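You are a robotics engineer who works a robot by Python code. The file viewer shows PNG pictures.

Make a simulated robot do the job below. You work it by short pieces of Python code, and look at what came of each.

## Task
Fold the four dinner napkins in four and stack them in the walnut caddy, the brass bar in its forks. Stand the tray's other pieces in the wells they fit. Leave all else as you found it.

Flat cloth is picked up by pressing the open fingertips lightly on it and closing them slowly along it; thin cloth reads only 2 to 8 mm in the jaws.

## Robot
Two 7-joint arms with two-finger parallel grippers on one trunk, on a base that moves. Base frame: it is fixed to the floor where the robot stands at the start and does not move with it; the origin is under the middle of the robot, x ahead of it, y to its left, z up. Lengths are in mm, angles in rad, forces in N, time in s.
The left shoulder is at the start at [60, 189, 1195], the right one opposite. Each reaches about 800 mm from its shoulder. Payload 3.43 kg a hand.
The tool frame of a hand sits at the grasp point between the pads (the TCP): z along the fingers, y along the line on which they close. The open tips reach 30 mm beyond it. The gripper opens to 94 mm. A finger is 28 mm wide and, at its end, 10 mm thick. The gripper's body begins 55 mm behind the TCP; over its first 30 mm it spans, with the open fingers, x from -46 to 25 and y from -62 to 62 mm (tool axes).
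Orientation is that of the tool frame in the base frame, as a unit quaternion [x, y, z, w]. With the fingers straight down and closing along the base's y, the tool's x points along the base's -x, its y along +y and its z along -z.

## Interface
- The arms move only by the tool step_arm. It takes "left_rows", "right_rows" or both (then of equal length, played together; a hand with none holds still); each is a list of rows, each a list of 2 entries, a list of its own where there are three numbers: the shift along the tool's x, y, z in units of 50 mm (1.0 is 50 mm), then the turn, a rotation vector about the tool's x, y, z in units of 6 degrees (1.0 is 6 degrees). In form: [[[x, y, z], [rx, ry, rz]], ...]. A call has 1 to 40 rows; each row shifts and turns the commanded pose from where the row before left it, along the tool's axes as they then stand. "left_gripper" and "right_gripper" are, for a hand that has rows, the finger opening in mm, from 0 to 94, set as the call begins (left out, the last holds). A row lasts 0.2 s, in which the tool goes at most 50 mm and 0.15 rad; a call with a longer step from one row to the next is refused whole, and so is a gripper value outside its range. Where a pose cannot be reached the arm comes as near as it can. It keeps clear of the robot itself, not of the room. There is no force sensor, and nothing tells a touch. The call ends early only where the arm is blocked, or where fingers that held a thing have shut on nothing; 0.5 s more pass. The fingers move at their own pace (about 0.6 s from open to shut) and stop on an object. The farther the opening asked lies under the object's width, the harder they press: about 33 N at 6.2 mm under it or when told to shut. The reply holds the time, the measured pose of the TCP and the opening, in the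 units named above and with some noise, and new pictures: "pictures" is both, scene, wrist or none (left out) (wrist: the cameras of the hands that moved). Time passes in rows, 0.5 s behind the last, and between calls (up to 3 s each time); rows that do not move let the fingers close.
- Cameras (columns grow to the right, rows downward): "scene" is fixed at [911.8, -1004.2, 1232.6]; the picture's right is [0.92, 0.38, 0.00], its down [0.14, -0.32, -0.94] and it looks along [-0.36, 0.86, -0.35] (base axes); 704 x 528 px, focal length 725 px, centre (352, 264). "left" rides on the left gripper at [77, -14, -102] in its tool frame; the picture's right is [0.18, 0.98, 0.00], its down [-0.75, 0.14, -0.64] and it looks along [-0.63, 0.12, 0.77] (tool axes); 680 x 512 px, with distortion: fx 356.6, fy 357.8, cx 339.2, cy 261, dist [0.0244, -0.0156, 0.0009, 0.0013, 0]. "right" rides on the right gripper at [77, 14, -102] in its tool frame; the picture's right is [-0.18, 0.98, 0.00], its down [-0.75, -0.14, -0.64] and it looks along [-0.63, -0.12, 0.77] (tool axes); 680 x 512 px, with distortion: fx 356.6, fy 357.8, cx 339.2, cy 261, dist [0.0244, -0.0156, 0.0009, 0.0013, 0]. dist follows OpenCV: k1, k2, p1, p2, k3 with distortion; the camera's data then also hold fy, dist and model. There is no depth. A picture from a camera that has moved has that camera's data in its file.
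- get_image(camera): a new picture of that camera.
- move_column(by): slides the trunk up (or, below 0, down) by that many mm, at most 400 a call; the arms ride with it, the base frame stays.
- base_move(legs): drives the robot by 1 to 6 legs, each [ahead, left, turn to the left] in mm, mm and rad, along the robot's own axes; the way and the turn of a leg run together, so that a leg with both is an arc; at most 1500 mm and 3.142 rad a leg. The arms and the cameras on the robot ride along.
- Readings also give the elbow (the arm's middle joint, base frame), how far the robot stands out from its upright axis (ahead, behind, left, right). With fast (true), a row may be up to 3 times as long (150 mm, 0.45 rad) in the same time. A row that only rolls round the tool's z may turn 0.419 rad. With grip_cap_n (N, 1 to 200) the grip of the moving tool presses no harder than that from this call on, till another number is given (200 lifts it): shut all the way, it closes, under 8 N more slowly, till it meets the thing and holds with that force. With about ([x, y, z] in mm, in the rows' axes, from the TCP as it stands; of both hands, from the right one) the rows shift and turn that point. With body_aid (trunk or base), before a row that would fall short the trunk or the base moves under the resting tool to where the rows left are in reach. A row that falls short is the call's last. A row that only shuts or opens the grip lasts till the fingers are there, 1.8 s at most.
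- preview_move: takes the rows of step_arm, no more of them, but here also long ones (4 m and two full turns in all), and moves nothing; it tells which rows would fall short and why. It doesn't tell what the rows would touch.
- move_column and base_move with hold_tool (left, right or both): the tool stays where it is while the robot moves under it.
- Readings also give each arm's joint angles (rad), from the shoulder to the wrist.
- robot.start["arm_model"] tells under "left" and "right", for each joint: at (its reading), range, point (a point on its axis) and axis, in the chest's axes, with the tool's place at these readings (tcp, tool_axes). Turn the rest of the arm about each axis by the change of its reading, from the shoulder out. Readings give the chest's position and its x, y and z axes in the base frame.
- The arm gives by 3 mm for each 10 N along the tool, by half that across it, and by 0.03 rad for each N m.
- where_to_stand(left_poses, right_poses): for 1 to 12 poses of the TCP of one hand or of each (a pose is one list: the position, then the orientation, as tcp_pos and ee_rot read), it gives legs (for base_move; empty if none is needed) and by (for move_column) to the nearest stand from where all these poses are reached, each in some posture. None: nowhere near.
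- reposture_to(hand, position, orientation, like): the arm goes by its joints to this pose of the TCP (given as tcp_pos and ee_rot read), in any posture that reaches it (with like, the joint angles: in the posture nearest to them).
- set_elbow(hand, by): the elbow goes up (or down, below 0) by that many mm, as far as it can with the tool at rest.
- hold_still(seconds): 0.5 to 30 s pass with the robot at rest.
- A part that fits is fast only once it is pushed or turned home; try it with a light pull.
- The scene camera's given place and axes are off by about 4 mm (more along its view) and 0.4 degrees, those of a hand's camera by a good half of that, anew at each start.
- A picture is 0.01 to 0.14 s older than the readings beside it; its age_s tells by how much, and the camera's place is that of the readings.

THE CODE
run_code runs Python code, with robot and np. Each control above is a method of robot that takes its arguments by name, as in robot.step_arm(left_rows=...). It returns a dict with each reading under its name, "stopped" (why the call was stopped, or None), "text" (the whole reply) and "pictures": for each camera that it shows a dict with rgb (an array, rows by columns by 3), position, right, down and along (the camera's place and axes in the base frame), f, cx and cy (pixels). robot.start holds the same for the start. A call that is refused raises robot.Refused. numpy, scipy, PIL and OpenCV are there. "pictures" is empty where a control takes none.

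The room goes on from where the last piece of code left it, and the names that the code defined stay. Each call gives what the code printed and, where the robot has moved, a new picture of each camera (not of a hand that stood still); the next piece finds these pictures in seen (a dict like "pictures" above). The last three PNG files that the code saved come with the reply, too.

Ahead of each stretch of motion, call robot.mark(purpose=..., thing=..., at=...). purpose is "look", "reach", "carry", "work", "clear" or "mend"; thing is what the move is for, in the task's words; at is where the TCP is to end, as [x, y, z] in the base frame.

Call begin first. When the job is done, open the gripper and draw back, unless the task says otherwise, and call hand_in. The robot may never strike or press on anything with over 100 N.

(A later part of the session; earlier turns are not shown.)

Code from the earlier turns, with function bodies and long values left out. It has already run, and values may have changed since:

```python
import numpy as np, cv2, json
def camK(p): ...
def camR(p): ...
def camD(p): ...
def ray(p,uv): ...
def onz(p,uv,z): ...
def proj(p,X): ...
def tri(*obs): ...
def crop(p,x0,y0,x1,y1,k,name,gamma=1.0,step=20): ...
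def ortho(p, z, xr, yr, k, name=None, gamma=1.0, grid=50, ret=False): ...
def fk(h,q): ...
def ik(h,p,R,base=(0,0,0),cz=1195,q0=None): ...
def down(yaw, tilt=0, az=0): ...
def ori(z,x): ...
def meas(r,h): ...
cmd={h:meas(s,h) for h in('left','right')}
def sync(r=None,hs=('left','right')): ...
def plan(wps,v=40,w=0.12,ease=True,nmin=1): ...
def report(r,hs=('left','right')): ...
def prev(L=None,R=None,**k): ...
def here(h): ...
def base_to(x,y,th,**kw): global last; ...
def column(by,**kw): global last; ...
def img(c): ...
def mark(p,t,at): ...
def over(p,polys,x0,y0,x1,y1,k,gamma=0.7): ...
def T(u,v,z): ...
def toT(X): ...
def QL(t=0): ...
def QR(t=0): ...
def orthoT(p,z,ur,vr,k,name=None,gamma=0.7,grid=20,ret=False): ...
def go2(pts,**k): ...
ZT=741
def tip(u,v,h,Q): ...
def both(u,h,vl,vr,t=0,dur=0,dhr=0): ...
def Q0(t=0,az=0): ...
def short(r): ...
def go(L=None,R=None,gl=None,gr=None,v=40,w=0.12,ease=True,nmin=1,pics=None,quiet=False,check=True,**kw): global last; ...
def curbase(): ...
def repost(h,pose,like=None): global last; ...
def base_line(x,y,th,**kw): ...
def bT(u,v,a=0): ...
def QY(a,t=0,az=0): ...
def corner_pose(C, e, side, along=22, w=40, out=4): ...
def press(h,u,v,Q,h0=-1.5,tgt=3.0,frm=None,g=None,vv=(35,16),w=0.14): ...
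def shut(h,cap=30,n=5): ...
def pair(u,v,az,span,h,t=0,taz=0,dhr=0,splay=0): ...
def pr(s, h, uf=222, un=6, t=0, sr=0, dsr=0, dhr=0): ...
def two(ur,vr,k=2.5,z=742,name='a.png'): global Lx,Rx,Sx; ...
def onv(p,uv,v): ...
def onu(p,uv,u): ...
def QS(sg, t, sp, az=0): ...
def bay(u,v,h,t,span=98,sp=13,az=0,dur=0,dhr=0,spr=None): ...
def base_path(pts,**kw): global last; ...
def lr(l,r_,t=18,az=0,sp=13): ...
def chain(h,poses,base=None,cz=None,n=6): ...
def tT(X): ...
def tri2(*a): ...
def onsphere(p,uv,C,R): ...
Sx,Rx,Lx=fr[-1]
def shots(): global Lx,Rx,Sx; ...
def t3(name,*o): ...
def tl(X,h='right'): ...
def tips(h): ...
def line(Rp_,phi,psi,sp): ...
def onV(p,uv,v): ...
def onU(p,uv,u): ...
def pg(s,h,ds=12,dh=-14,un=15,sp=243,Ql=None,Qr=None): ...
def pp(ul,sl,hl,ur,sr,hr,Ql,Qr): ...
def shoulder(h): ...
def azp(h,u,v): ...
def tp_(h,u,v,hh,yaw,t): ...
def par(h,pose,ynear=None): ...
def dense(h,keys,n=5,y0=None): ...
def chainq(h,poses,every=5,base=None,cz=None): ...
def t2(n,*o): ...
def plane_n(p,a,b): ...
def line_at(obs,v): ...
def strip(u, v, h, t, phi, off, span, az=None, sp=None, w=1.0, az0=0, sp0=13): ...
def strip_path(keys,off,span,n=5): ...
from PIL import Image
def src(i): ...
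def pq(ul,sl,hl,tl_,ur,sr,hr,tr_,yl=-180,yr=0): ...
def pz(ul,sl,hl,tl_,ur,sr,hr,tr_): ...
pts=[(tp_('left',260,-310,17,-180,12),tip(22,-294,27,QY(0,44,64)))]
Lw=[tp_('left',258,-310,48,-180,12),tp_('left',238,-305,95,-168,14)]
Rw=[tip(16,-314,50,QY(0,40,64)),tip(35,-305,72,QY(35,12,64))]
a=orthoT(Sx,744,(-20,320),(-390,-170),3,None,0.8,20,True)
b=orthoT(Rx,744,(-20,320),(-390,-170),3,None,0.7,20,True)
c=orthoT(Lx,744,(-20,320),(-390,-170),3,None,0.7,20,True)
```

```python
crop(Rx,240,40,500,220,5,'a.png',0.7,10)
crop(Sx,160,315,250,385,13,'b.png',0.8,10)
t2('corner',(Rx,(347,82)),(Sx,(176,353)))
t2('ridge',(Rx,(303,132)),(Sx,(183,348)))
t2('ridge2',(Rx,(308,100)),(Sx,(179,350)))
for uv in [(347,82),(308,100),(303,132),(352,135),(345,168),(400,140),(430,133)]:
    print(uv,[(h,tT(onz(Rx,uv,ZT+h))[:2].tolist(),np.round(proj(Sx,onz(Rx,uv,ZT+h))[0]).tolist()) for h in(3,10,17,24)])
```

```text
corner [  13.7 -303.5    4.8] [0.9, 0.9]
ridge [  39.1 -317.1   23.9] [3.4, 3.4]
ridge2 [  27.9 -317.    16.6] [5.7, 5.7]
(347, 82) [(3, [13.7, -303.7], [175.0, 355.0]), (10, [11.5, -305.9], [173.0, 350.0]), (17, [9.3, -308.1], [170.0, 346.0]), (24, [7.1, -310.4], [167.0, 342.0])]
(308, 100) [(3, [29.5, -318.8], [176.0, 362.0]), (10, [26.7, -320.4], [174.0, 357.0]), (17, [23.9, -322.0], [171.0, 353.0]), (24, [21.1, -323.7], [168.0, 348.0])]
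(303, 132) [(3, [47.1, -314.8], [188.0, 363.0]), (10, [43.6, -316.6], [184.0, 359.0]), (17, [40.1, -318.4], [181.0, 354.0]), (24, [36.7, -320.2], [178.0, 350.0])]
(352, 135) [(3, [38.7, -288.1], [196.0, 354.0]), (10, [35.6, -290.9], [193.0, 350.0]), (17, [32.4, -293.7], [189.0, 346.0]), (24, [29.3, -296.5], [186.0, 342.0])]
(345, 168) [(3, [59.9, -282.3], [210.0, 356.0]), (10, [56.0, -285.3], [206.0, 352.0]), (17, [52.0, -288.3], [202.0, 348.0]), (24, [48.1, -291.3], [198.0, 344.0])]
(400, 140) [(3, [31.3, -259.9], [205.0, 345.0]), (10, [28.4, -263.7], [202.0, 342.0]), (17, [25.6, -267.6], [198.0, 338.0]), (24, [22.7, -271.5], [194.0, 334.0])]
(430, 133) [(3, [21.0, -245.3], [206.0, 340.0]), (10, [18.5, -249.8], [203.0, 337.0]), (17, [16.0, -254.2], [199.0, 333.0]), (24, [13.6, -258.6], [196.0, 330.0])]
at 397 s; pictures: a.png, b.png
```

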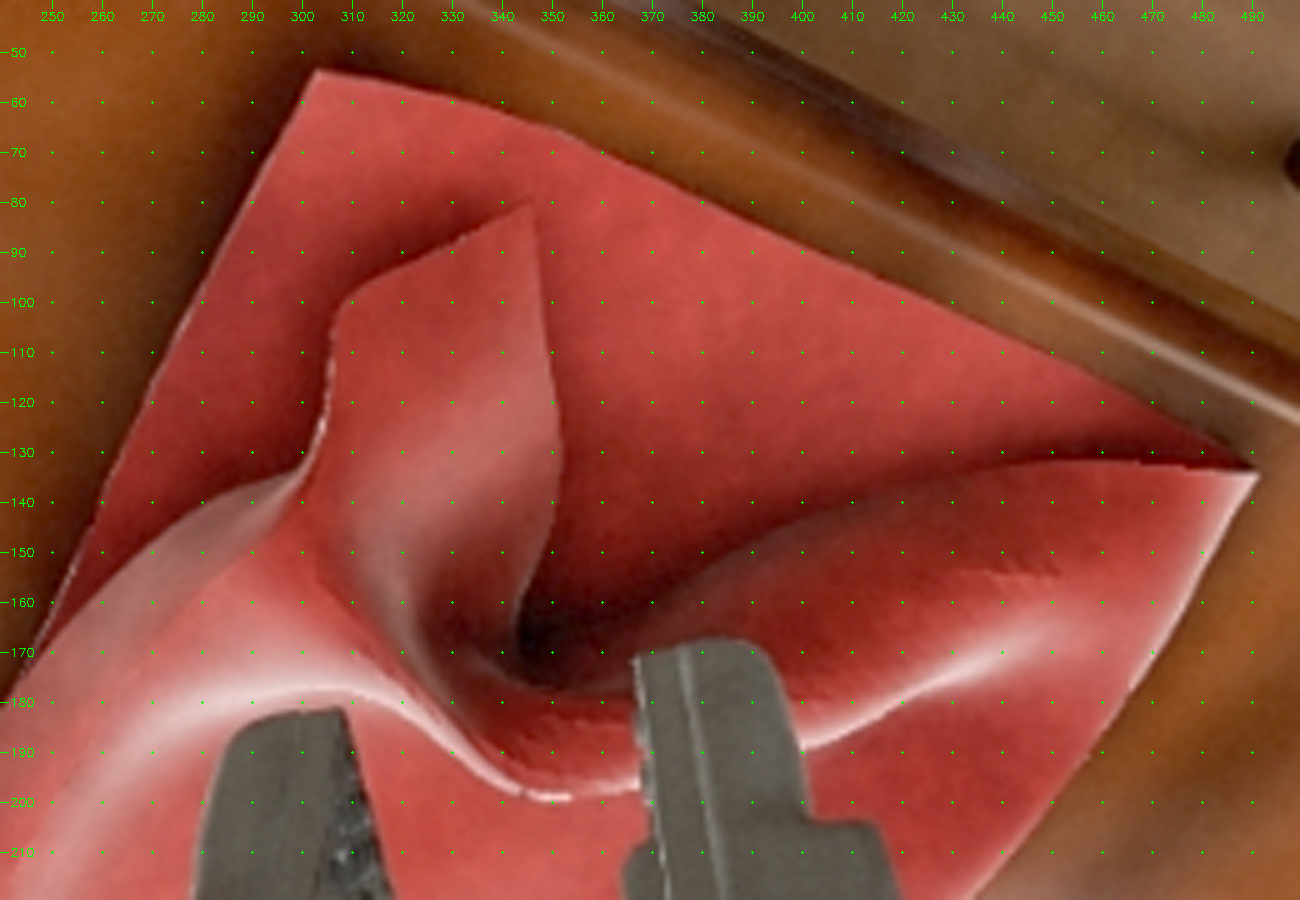

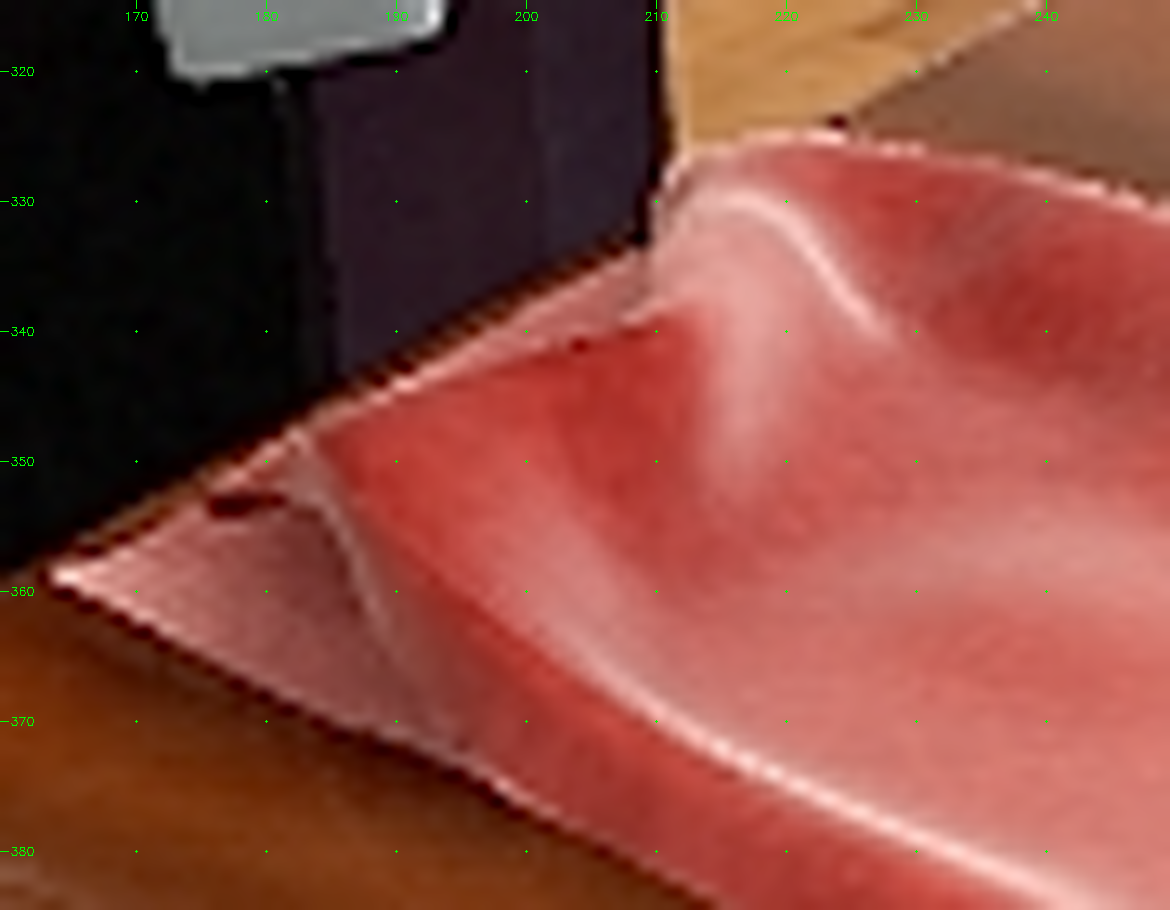

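```python
mark('mend','red napkin',tip(22,-307,3,QY(4))[0])
r=go(R=[tip(22,-307,34,QY(8)),tip(21,-307,3,QY(4))],gr=42,v=[25,16],w=0.14)
r=shut('right',20,5)
shots(); crop(Rx,220,60,500,260,4,'a.png',0.7,20)
```

```text
right pos [ 328.4 -248.2  774.2] err [ 1.5 -0.2  0.2] aerr 0.004 grip 41.8 q [-0.599, 0.888, 0.668, 1.203, 0.007, 0.379, -0.257]
right pos [ 328.6 -248.4  775.2] err [ 1.7 -0.4  1.2] aerr 0.004 grip 1.9 q [-0.6, 0.888, 0.665, 1.203, -0.003, 0.386, -0.246]
at 401 s; pictures: scene, right, a.png
```

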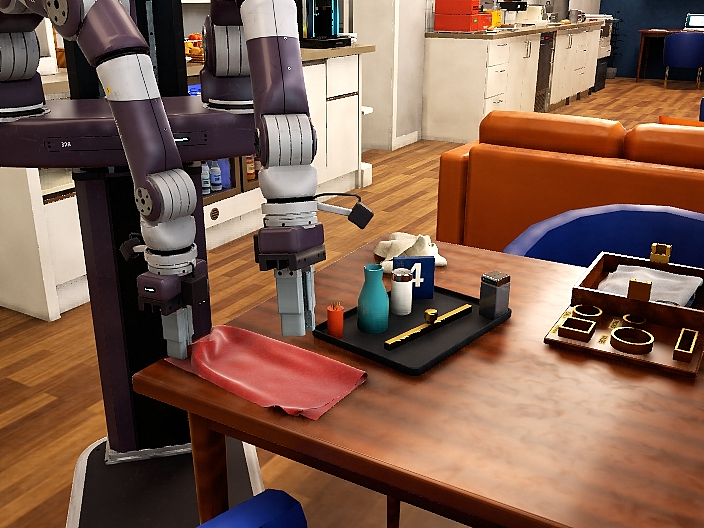

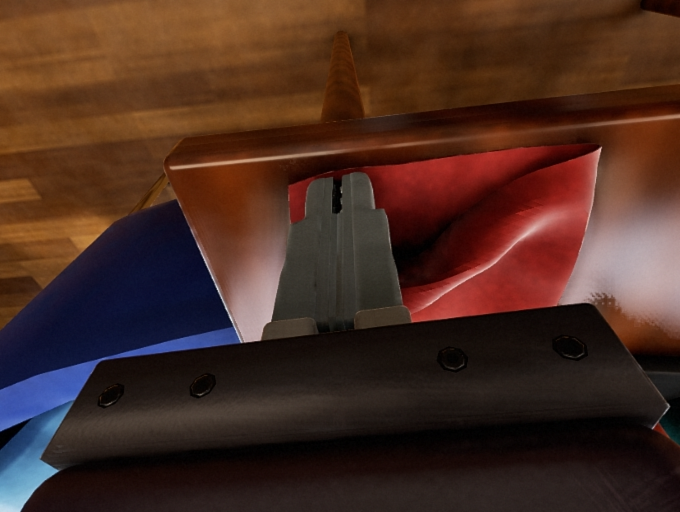

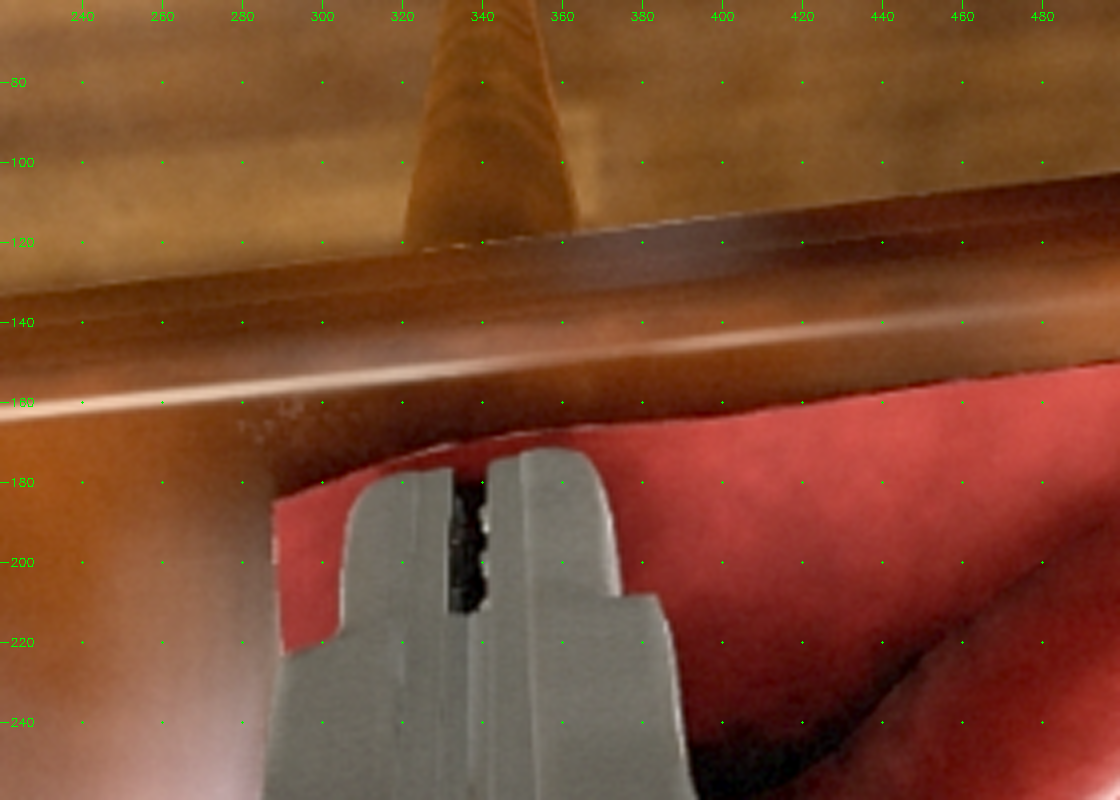

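```python
mark('mend','red napkin',tip(10,-331,16,QY(40))[0])
r=go(R=[tip(17,-313,18,QY(14)),tip(8,-332,18,QY(40))],v=12,w=0.12)
shots(); crop(Rx,220,40,560,280,4,'a.png',0.7,20); crop(Sx,130,280,400,440,5,'b.png',0.8,20)
```

```text
right pos [ 311.9 -270.9  789.7] err [1.3 0.1 0.7] aerr 0.000 grip 1.9 q [-0.536, 0.819, 0.688, 1.26, -0.002, 0.374, -0.942]
at 403 s; pictures: scene, right, a.png, b.png
```

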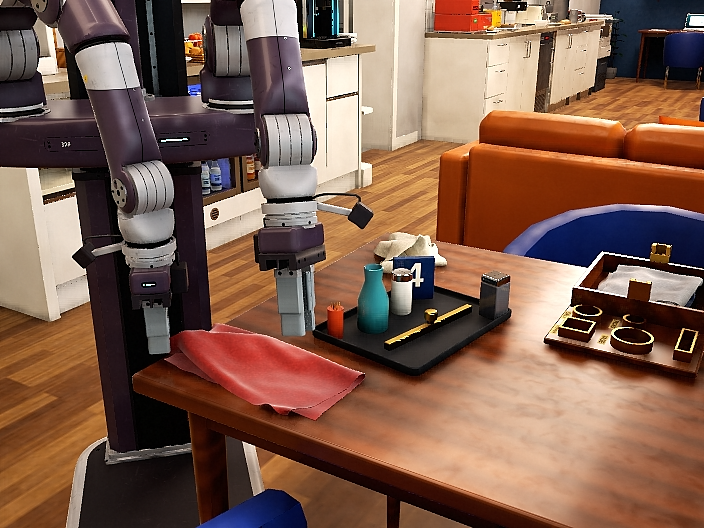

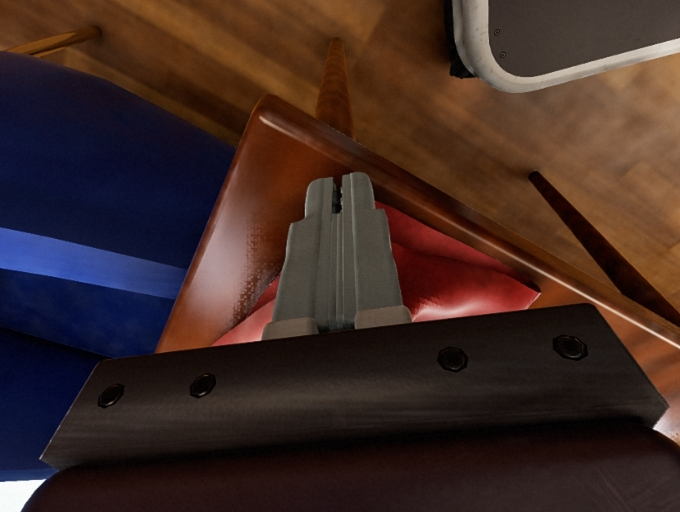

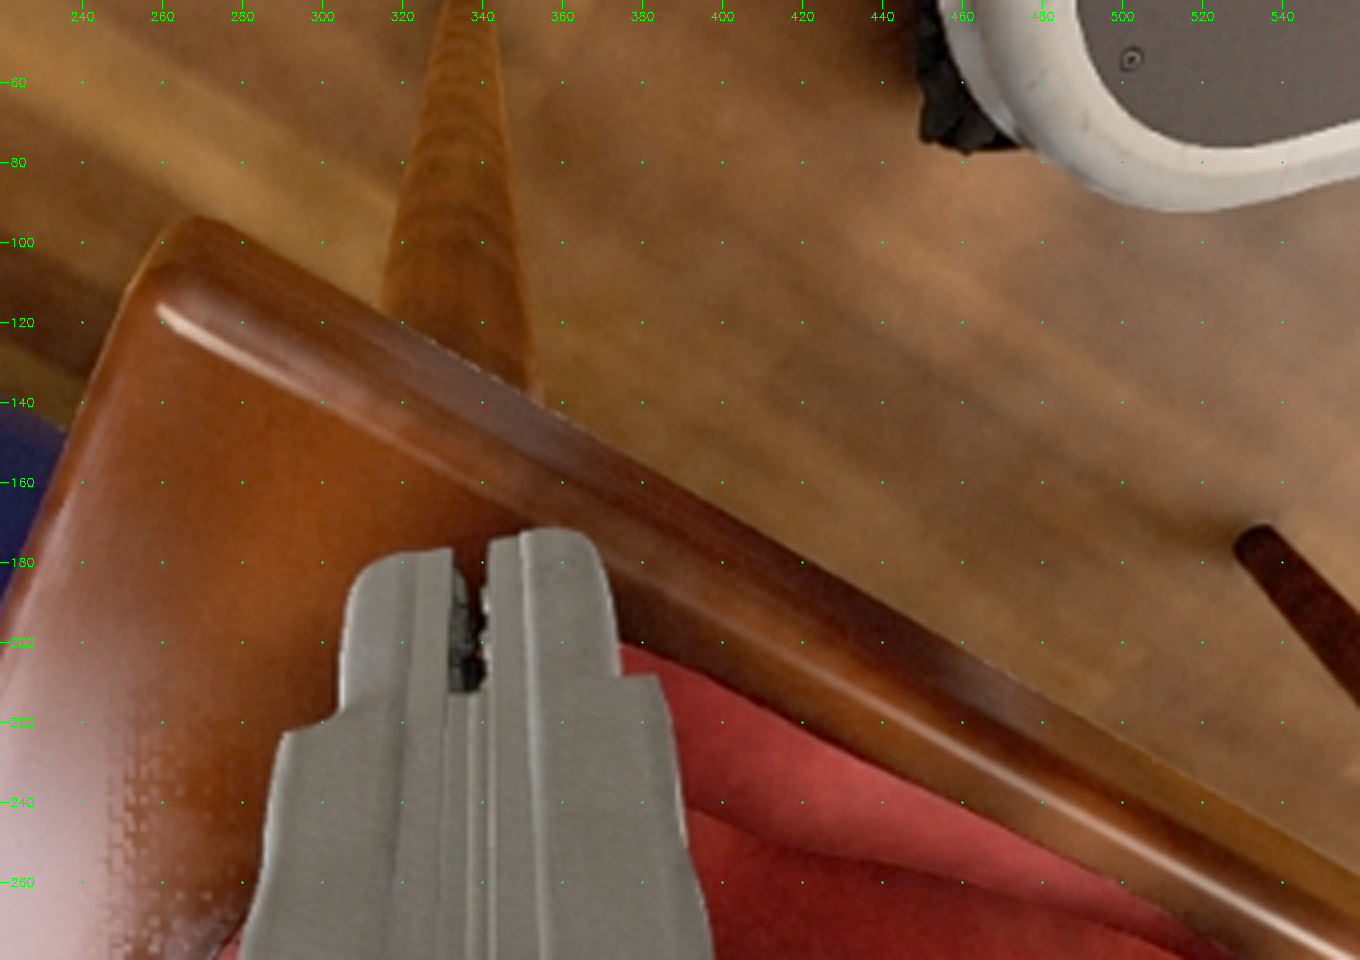

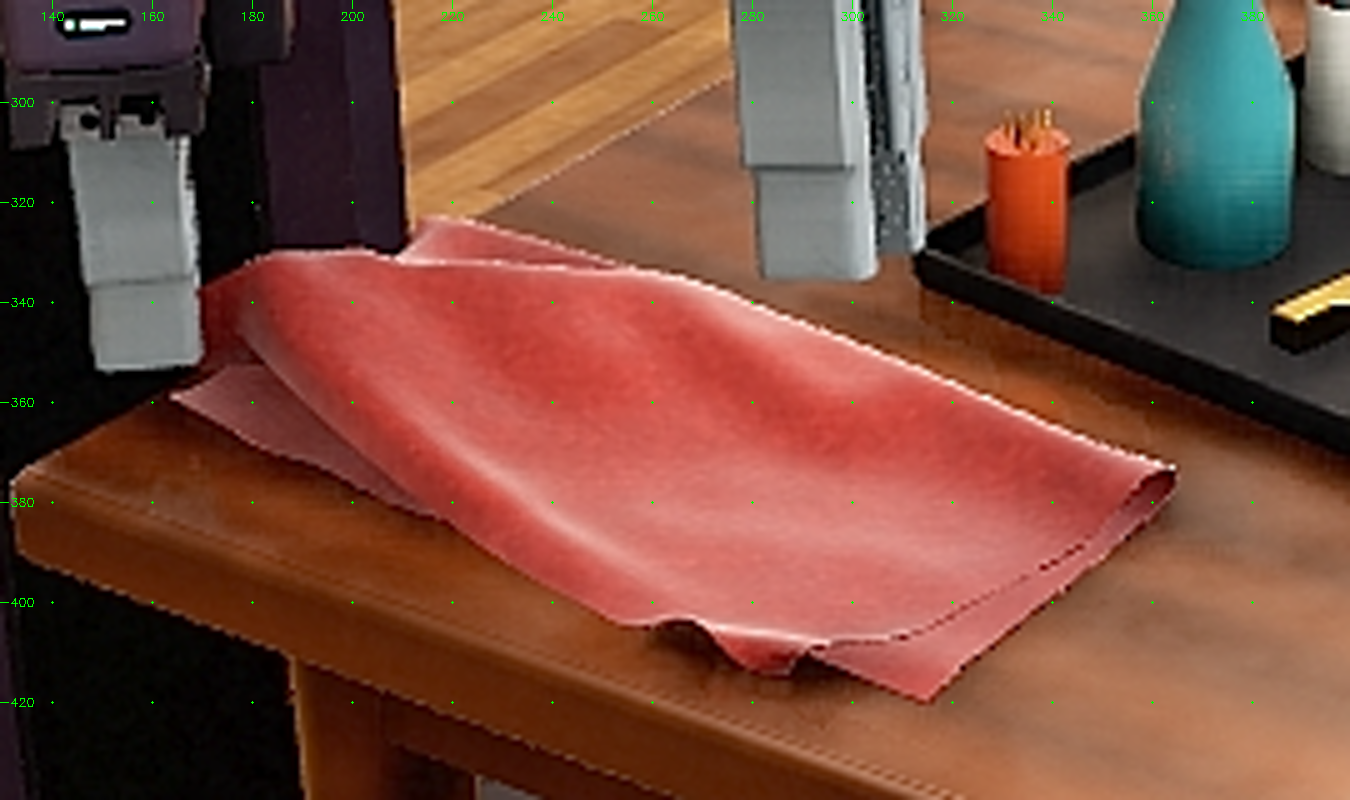

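```python
t2('near fold',(Rx,(541,293)),(Sx,(216,323)))
for uv in[(385,240),(420,252),(470,260),(520,275)]: print(uv,[tT(onz(Rx,uv,ZT+h))[:2].tolist() for h in(3,10,17)])
a=orthoT(Lx,744,(150,320),(-390,-170),4,None,0.7,10,True);b=orthoT(Sx,744,(150,320),(-390,-170),4,None,0.8,10,True)
Image.fromarray(np.hstack([a,b])).save('b.png')
crop(Lx,260,40,440,240,5,'a.png',0.7,10)
crop(Sx,240,380,340,430,12,'c.png',0.8,10)
```

```text
near fold [   8.3 -208.4   12.1] [0.8, 0.8]
(385, 240) [[24.9, -298.0], [20.9, -301.5], [16.9, -305.1]]
(420, 252) [[22.3, -277.7], [18.5, -282.2], [14.7, -286.7]]
(470, 260) [[13.6, -251.2], [10.2, -257.0], [6.8, -262.7]]
(520, 275) [[8.3, -220.0], [5.1, -227.3], [1.9, -234.5]]
at 403 s; pictures: b.png, a.png, c.png
```

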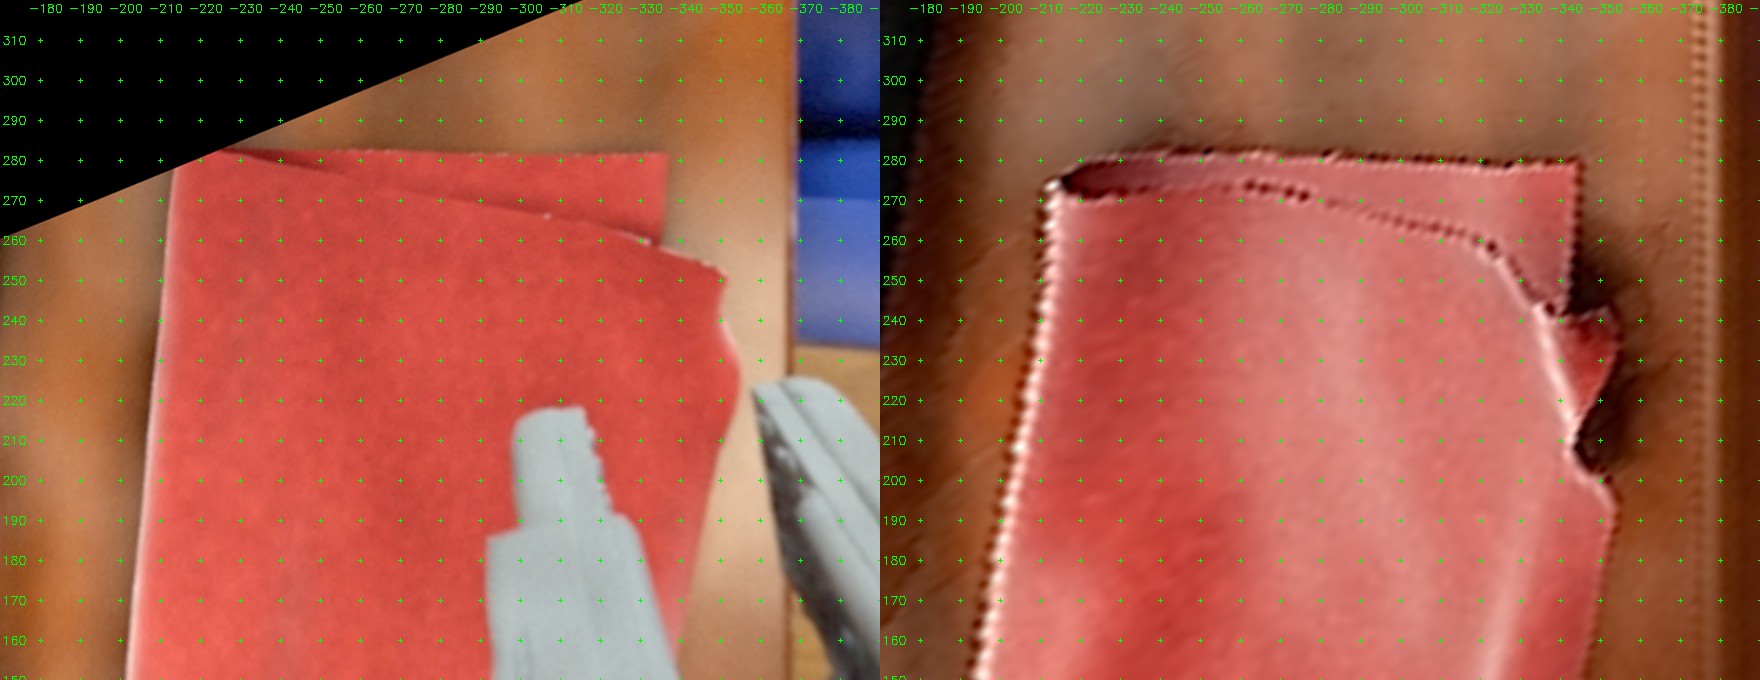

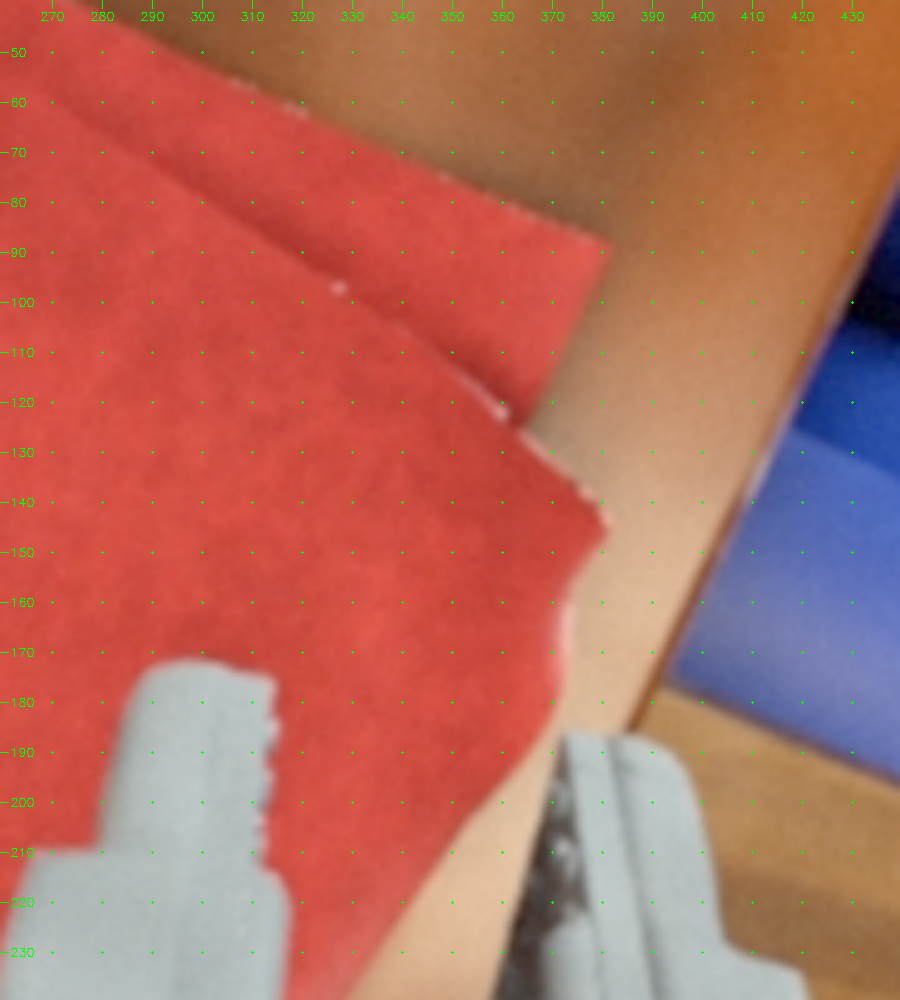

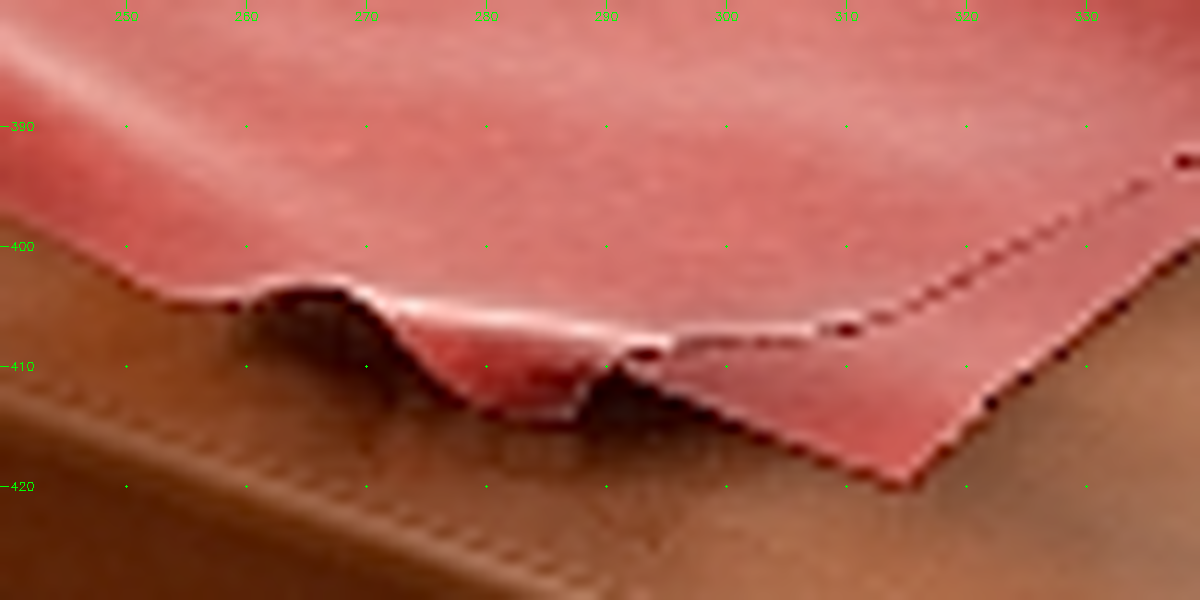

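```python
Ql5=QY(-90,7,-88)
Lw=[tp_('left',240,-335,65,-125,11),tip(241,-354,30,Ql5)]
Rw=[tip(18,-331,21,QY(36)),tip(28,-330,22,QY(32))]
chainq('left',Lw,1)
mark('mend','red napkin',tip(241,-353,0,Ql5)[0])
r=go(L=Lw,R=Rw,gl=32,v=30,w=0.14)
shots()
a=orthoT(Lx,743,(190,300),(-390,-290),7,None,0.7,10,True);b=orthoT(Rx,744,(-10,100),(-360,-190),7,None,0.7,10,True)
Image.fromarray(np.hstack([a,b])).save('b.png'); crop(Sx,130,280,400,440,5,'a.png',0.8,20)
```

```text
left 0 0.0 [-0.02, 0.92, 0.53, 1.06, -0.0, 0.45, -1.38]
left 1 0.0 [-0.01, 1.18, 0.37, 0.85, 0.14, 0.66, -0.89]
left pos [ 538.9 -320.5  800. ] err [ 0.1  0.5 -0.8] aerr 0.004 grip 31.4 q [-0.005, 1.152, 0.4, 0.862, 0.138, 0.646, -0.894]
right pos [ 332.  -272.2  793.6] err [ 1.3 -0.5  0.6] aerr 0.003 grip 1.9 q [-0.552, 0.859, 0.642, 1.204, -0.01, 0.433, -0.782]
at 405 s; pictures: scene, right, left, b.png, a.png
```

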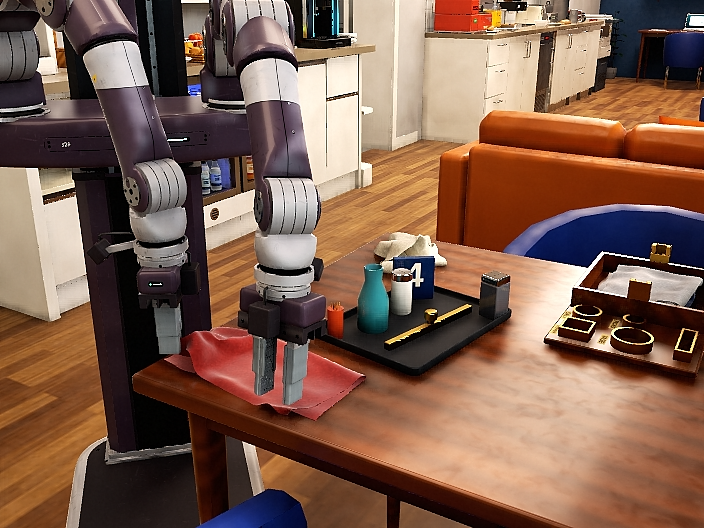

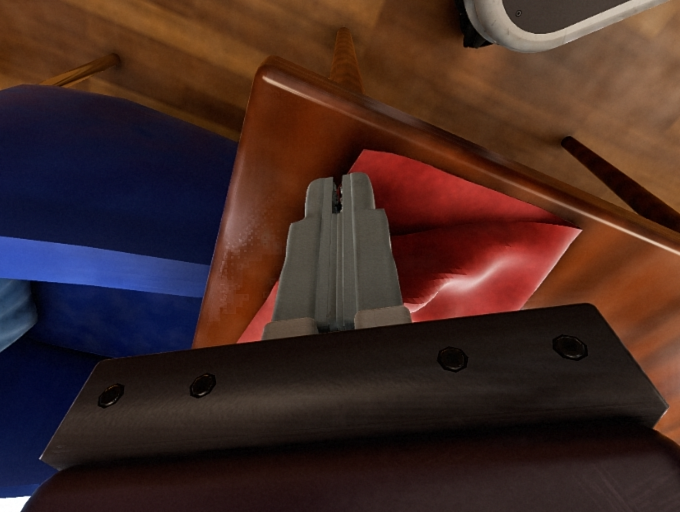

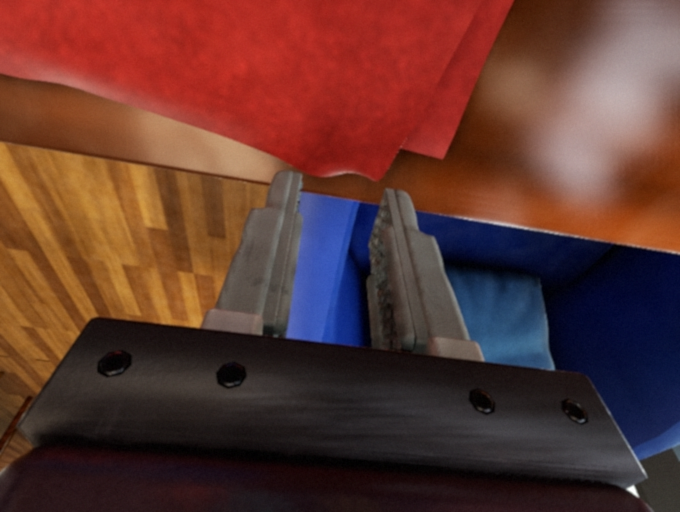

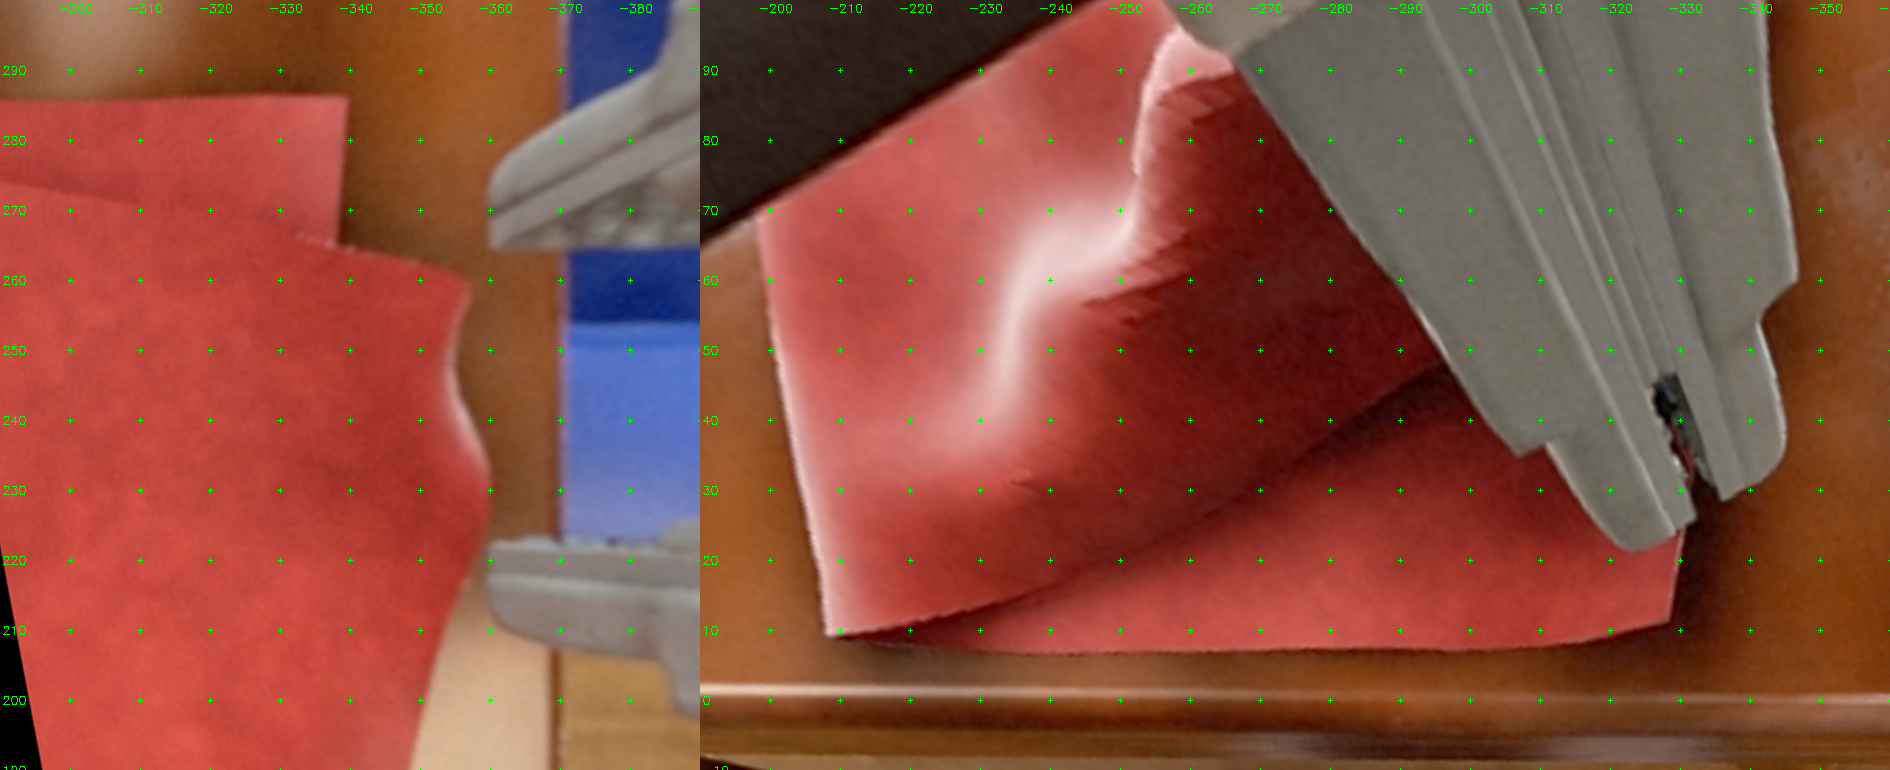

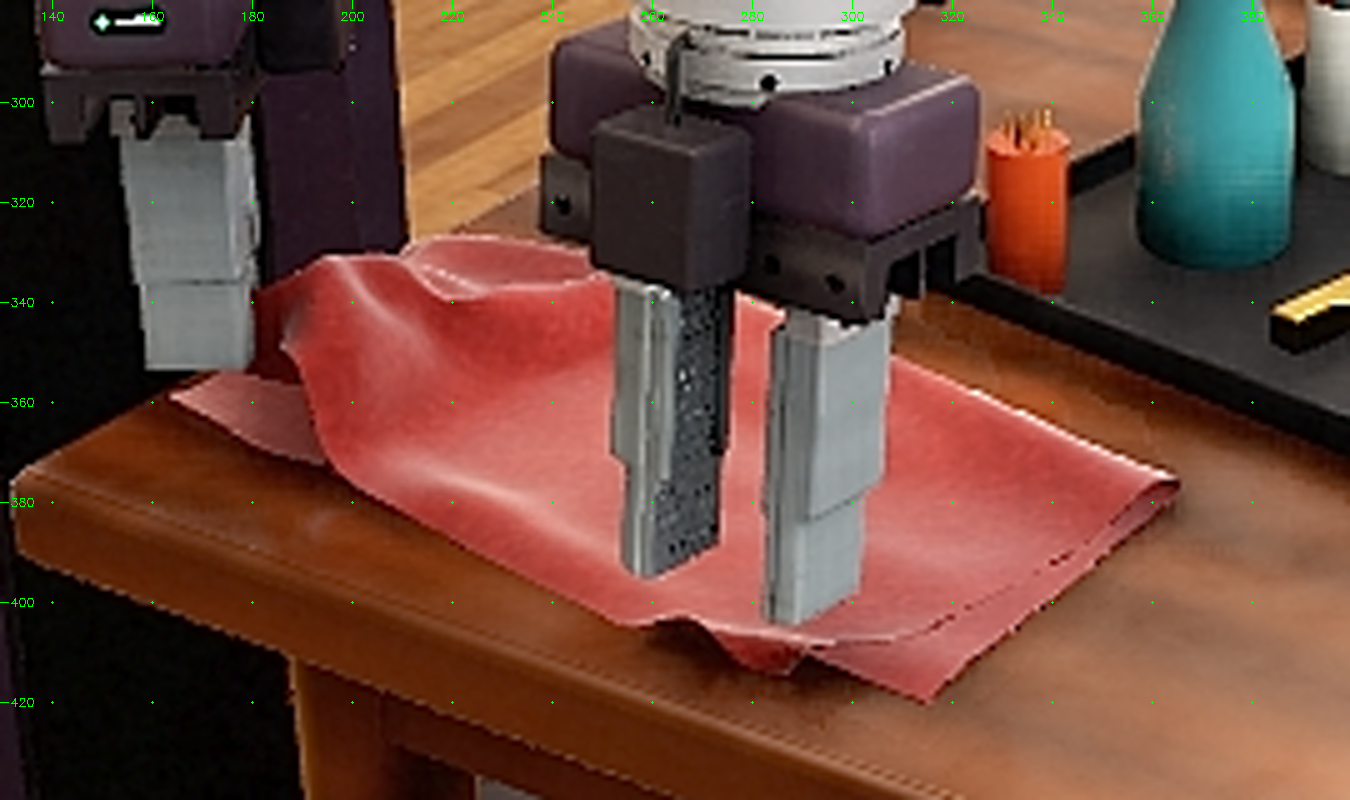

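```python
mark('mend','red napkin',tip(252,-353.5,0,Ql5)[0])
r=go(L=[tip(251,-353.5,18,Ql5),tip(252,-353.5,0.3,Ql5)],v=12)
r=shut('left',20,5)
shots(); crop(Lx,220,80,500,280,4,'a.png',0.7,20)
```

```text
left pos [ 550.3 -322.   773.9] err [ 0.6 -0.   2.8] aerr 0.007 grip 31.8 q [0.01, 1.285, 0.344, 0.757, 0.134, 0.674, -0.909]
left pos [ 550.8 -322.3  774.1] err [ 1.1 -0.3  3. ] aerr 0.003 grip 1.9 q [0.012, 1.276, 0.353, 0.764, 0.138, 0.66, -0.909]
at 409 s; pictures: scene, left, a.png
```

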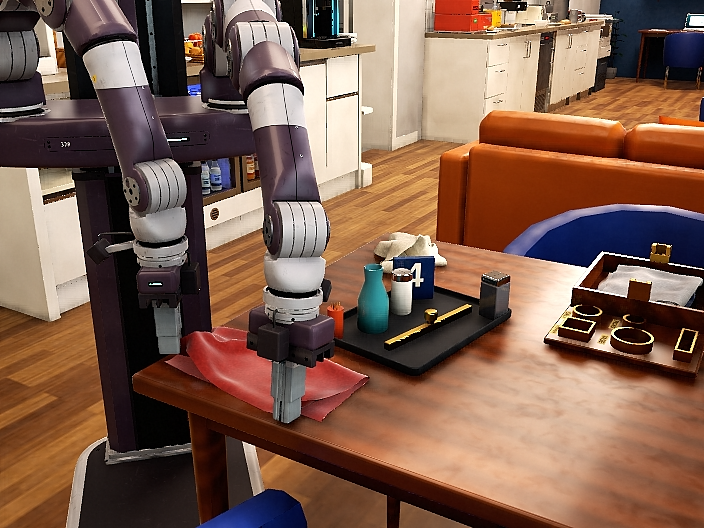

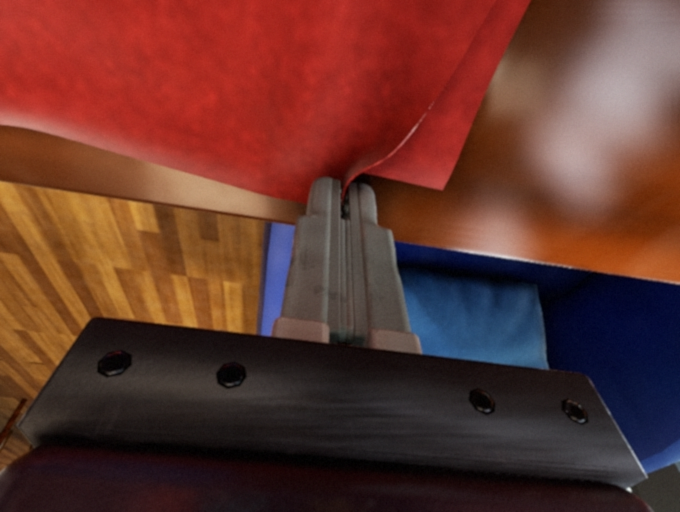

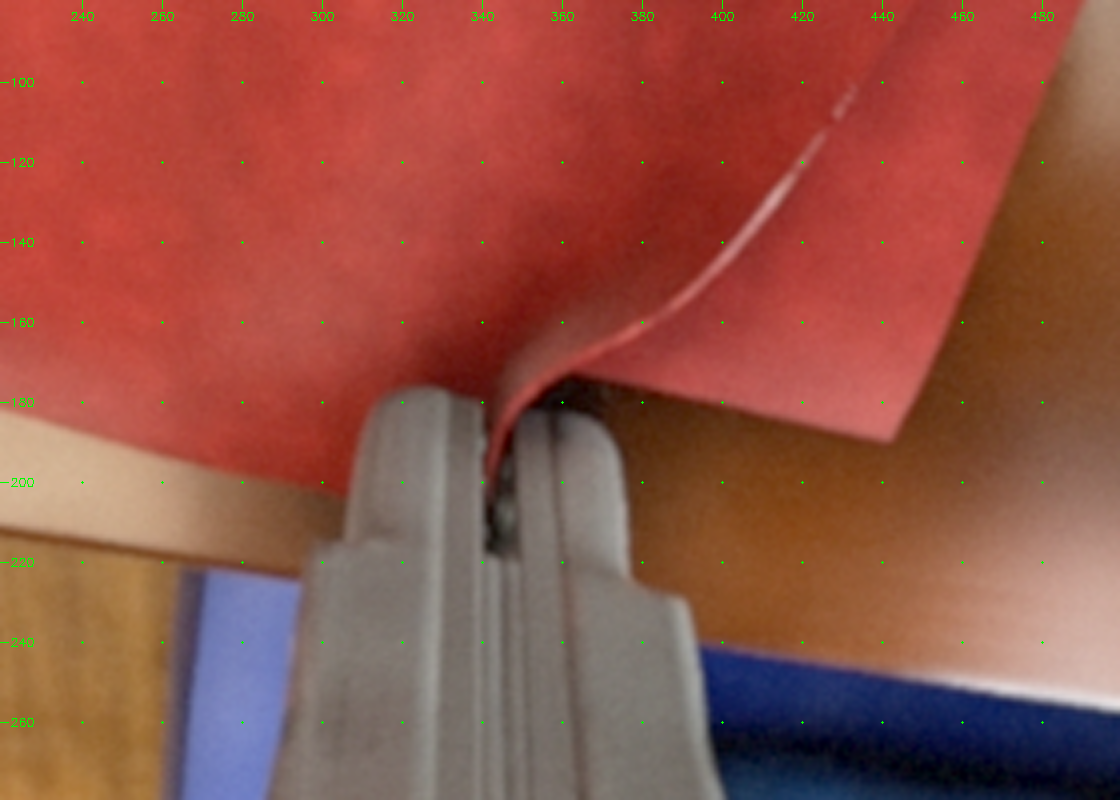

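```python
Ql6=QY(-90,7,-60); Qr6=QY(30)
pts=[pp(256,338,38,27,322,44,Ql5,Qr6),pp(260,292,95,25,282,97,Ql6,Qr6),pp(261,228,116,24,222,114,Ql6,Qr6)]
mark('mend','red napkin',pts[-1][1][0])
r=go2(pts,v=22,w=0.12)
shots()
crop(Sx,130,240,400,440,5,'a.png',0.8,20)
```

```text
left pos [ 574.3 -199.8  886.4] err [ 0.3 -0.7 -0.4] aerr 0.005 grip 1.9 q [0.202, 0.648, 0.599, 1.295, 0.117, 0.494, -1.096]
right pos [ 342.8 -164.4  885.7] err [ 1.3 -0.2  0.7] aerr 0.007 grip 1.9 q [-0.806, 0.565, 0.642, 1.41, -0.005, 0.518, -0.497]
at 412 s; pictures: scene, right, left, a.png
```

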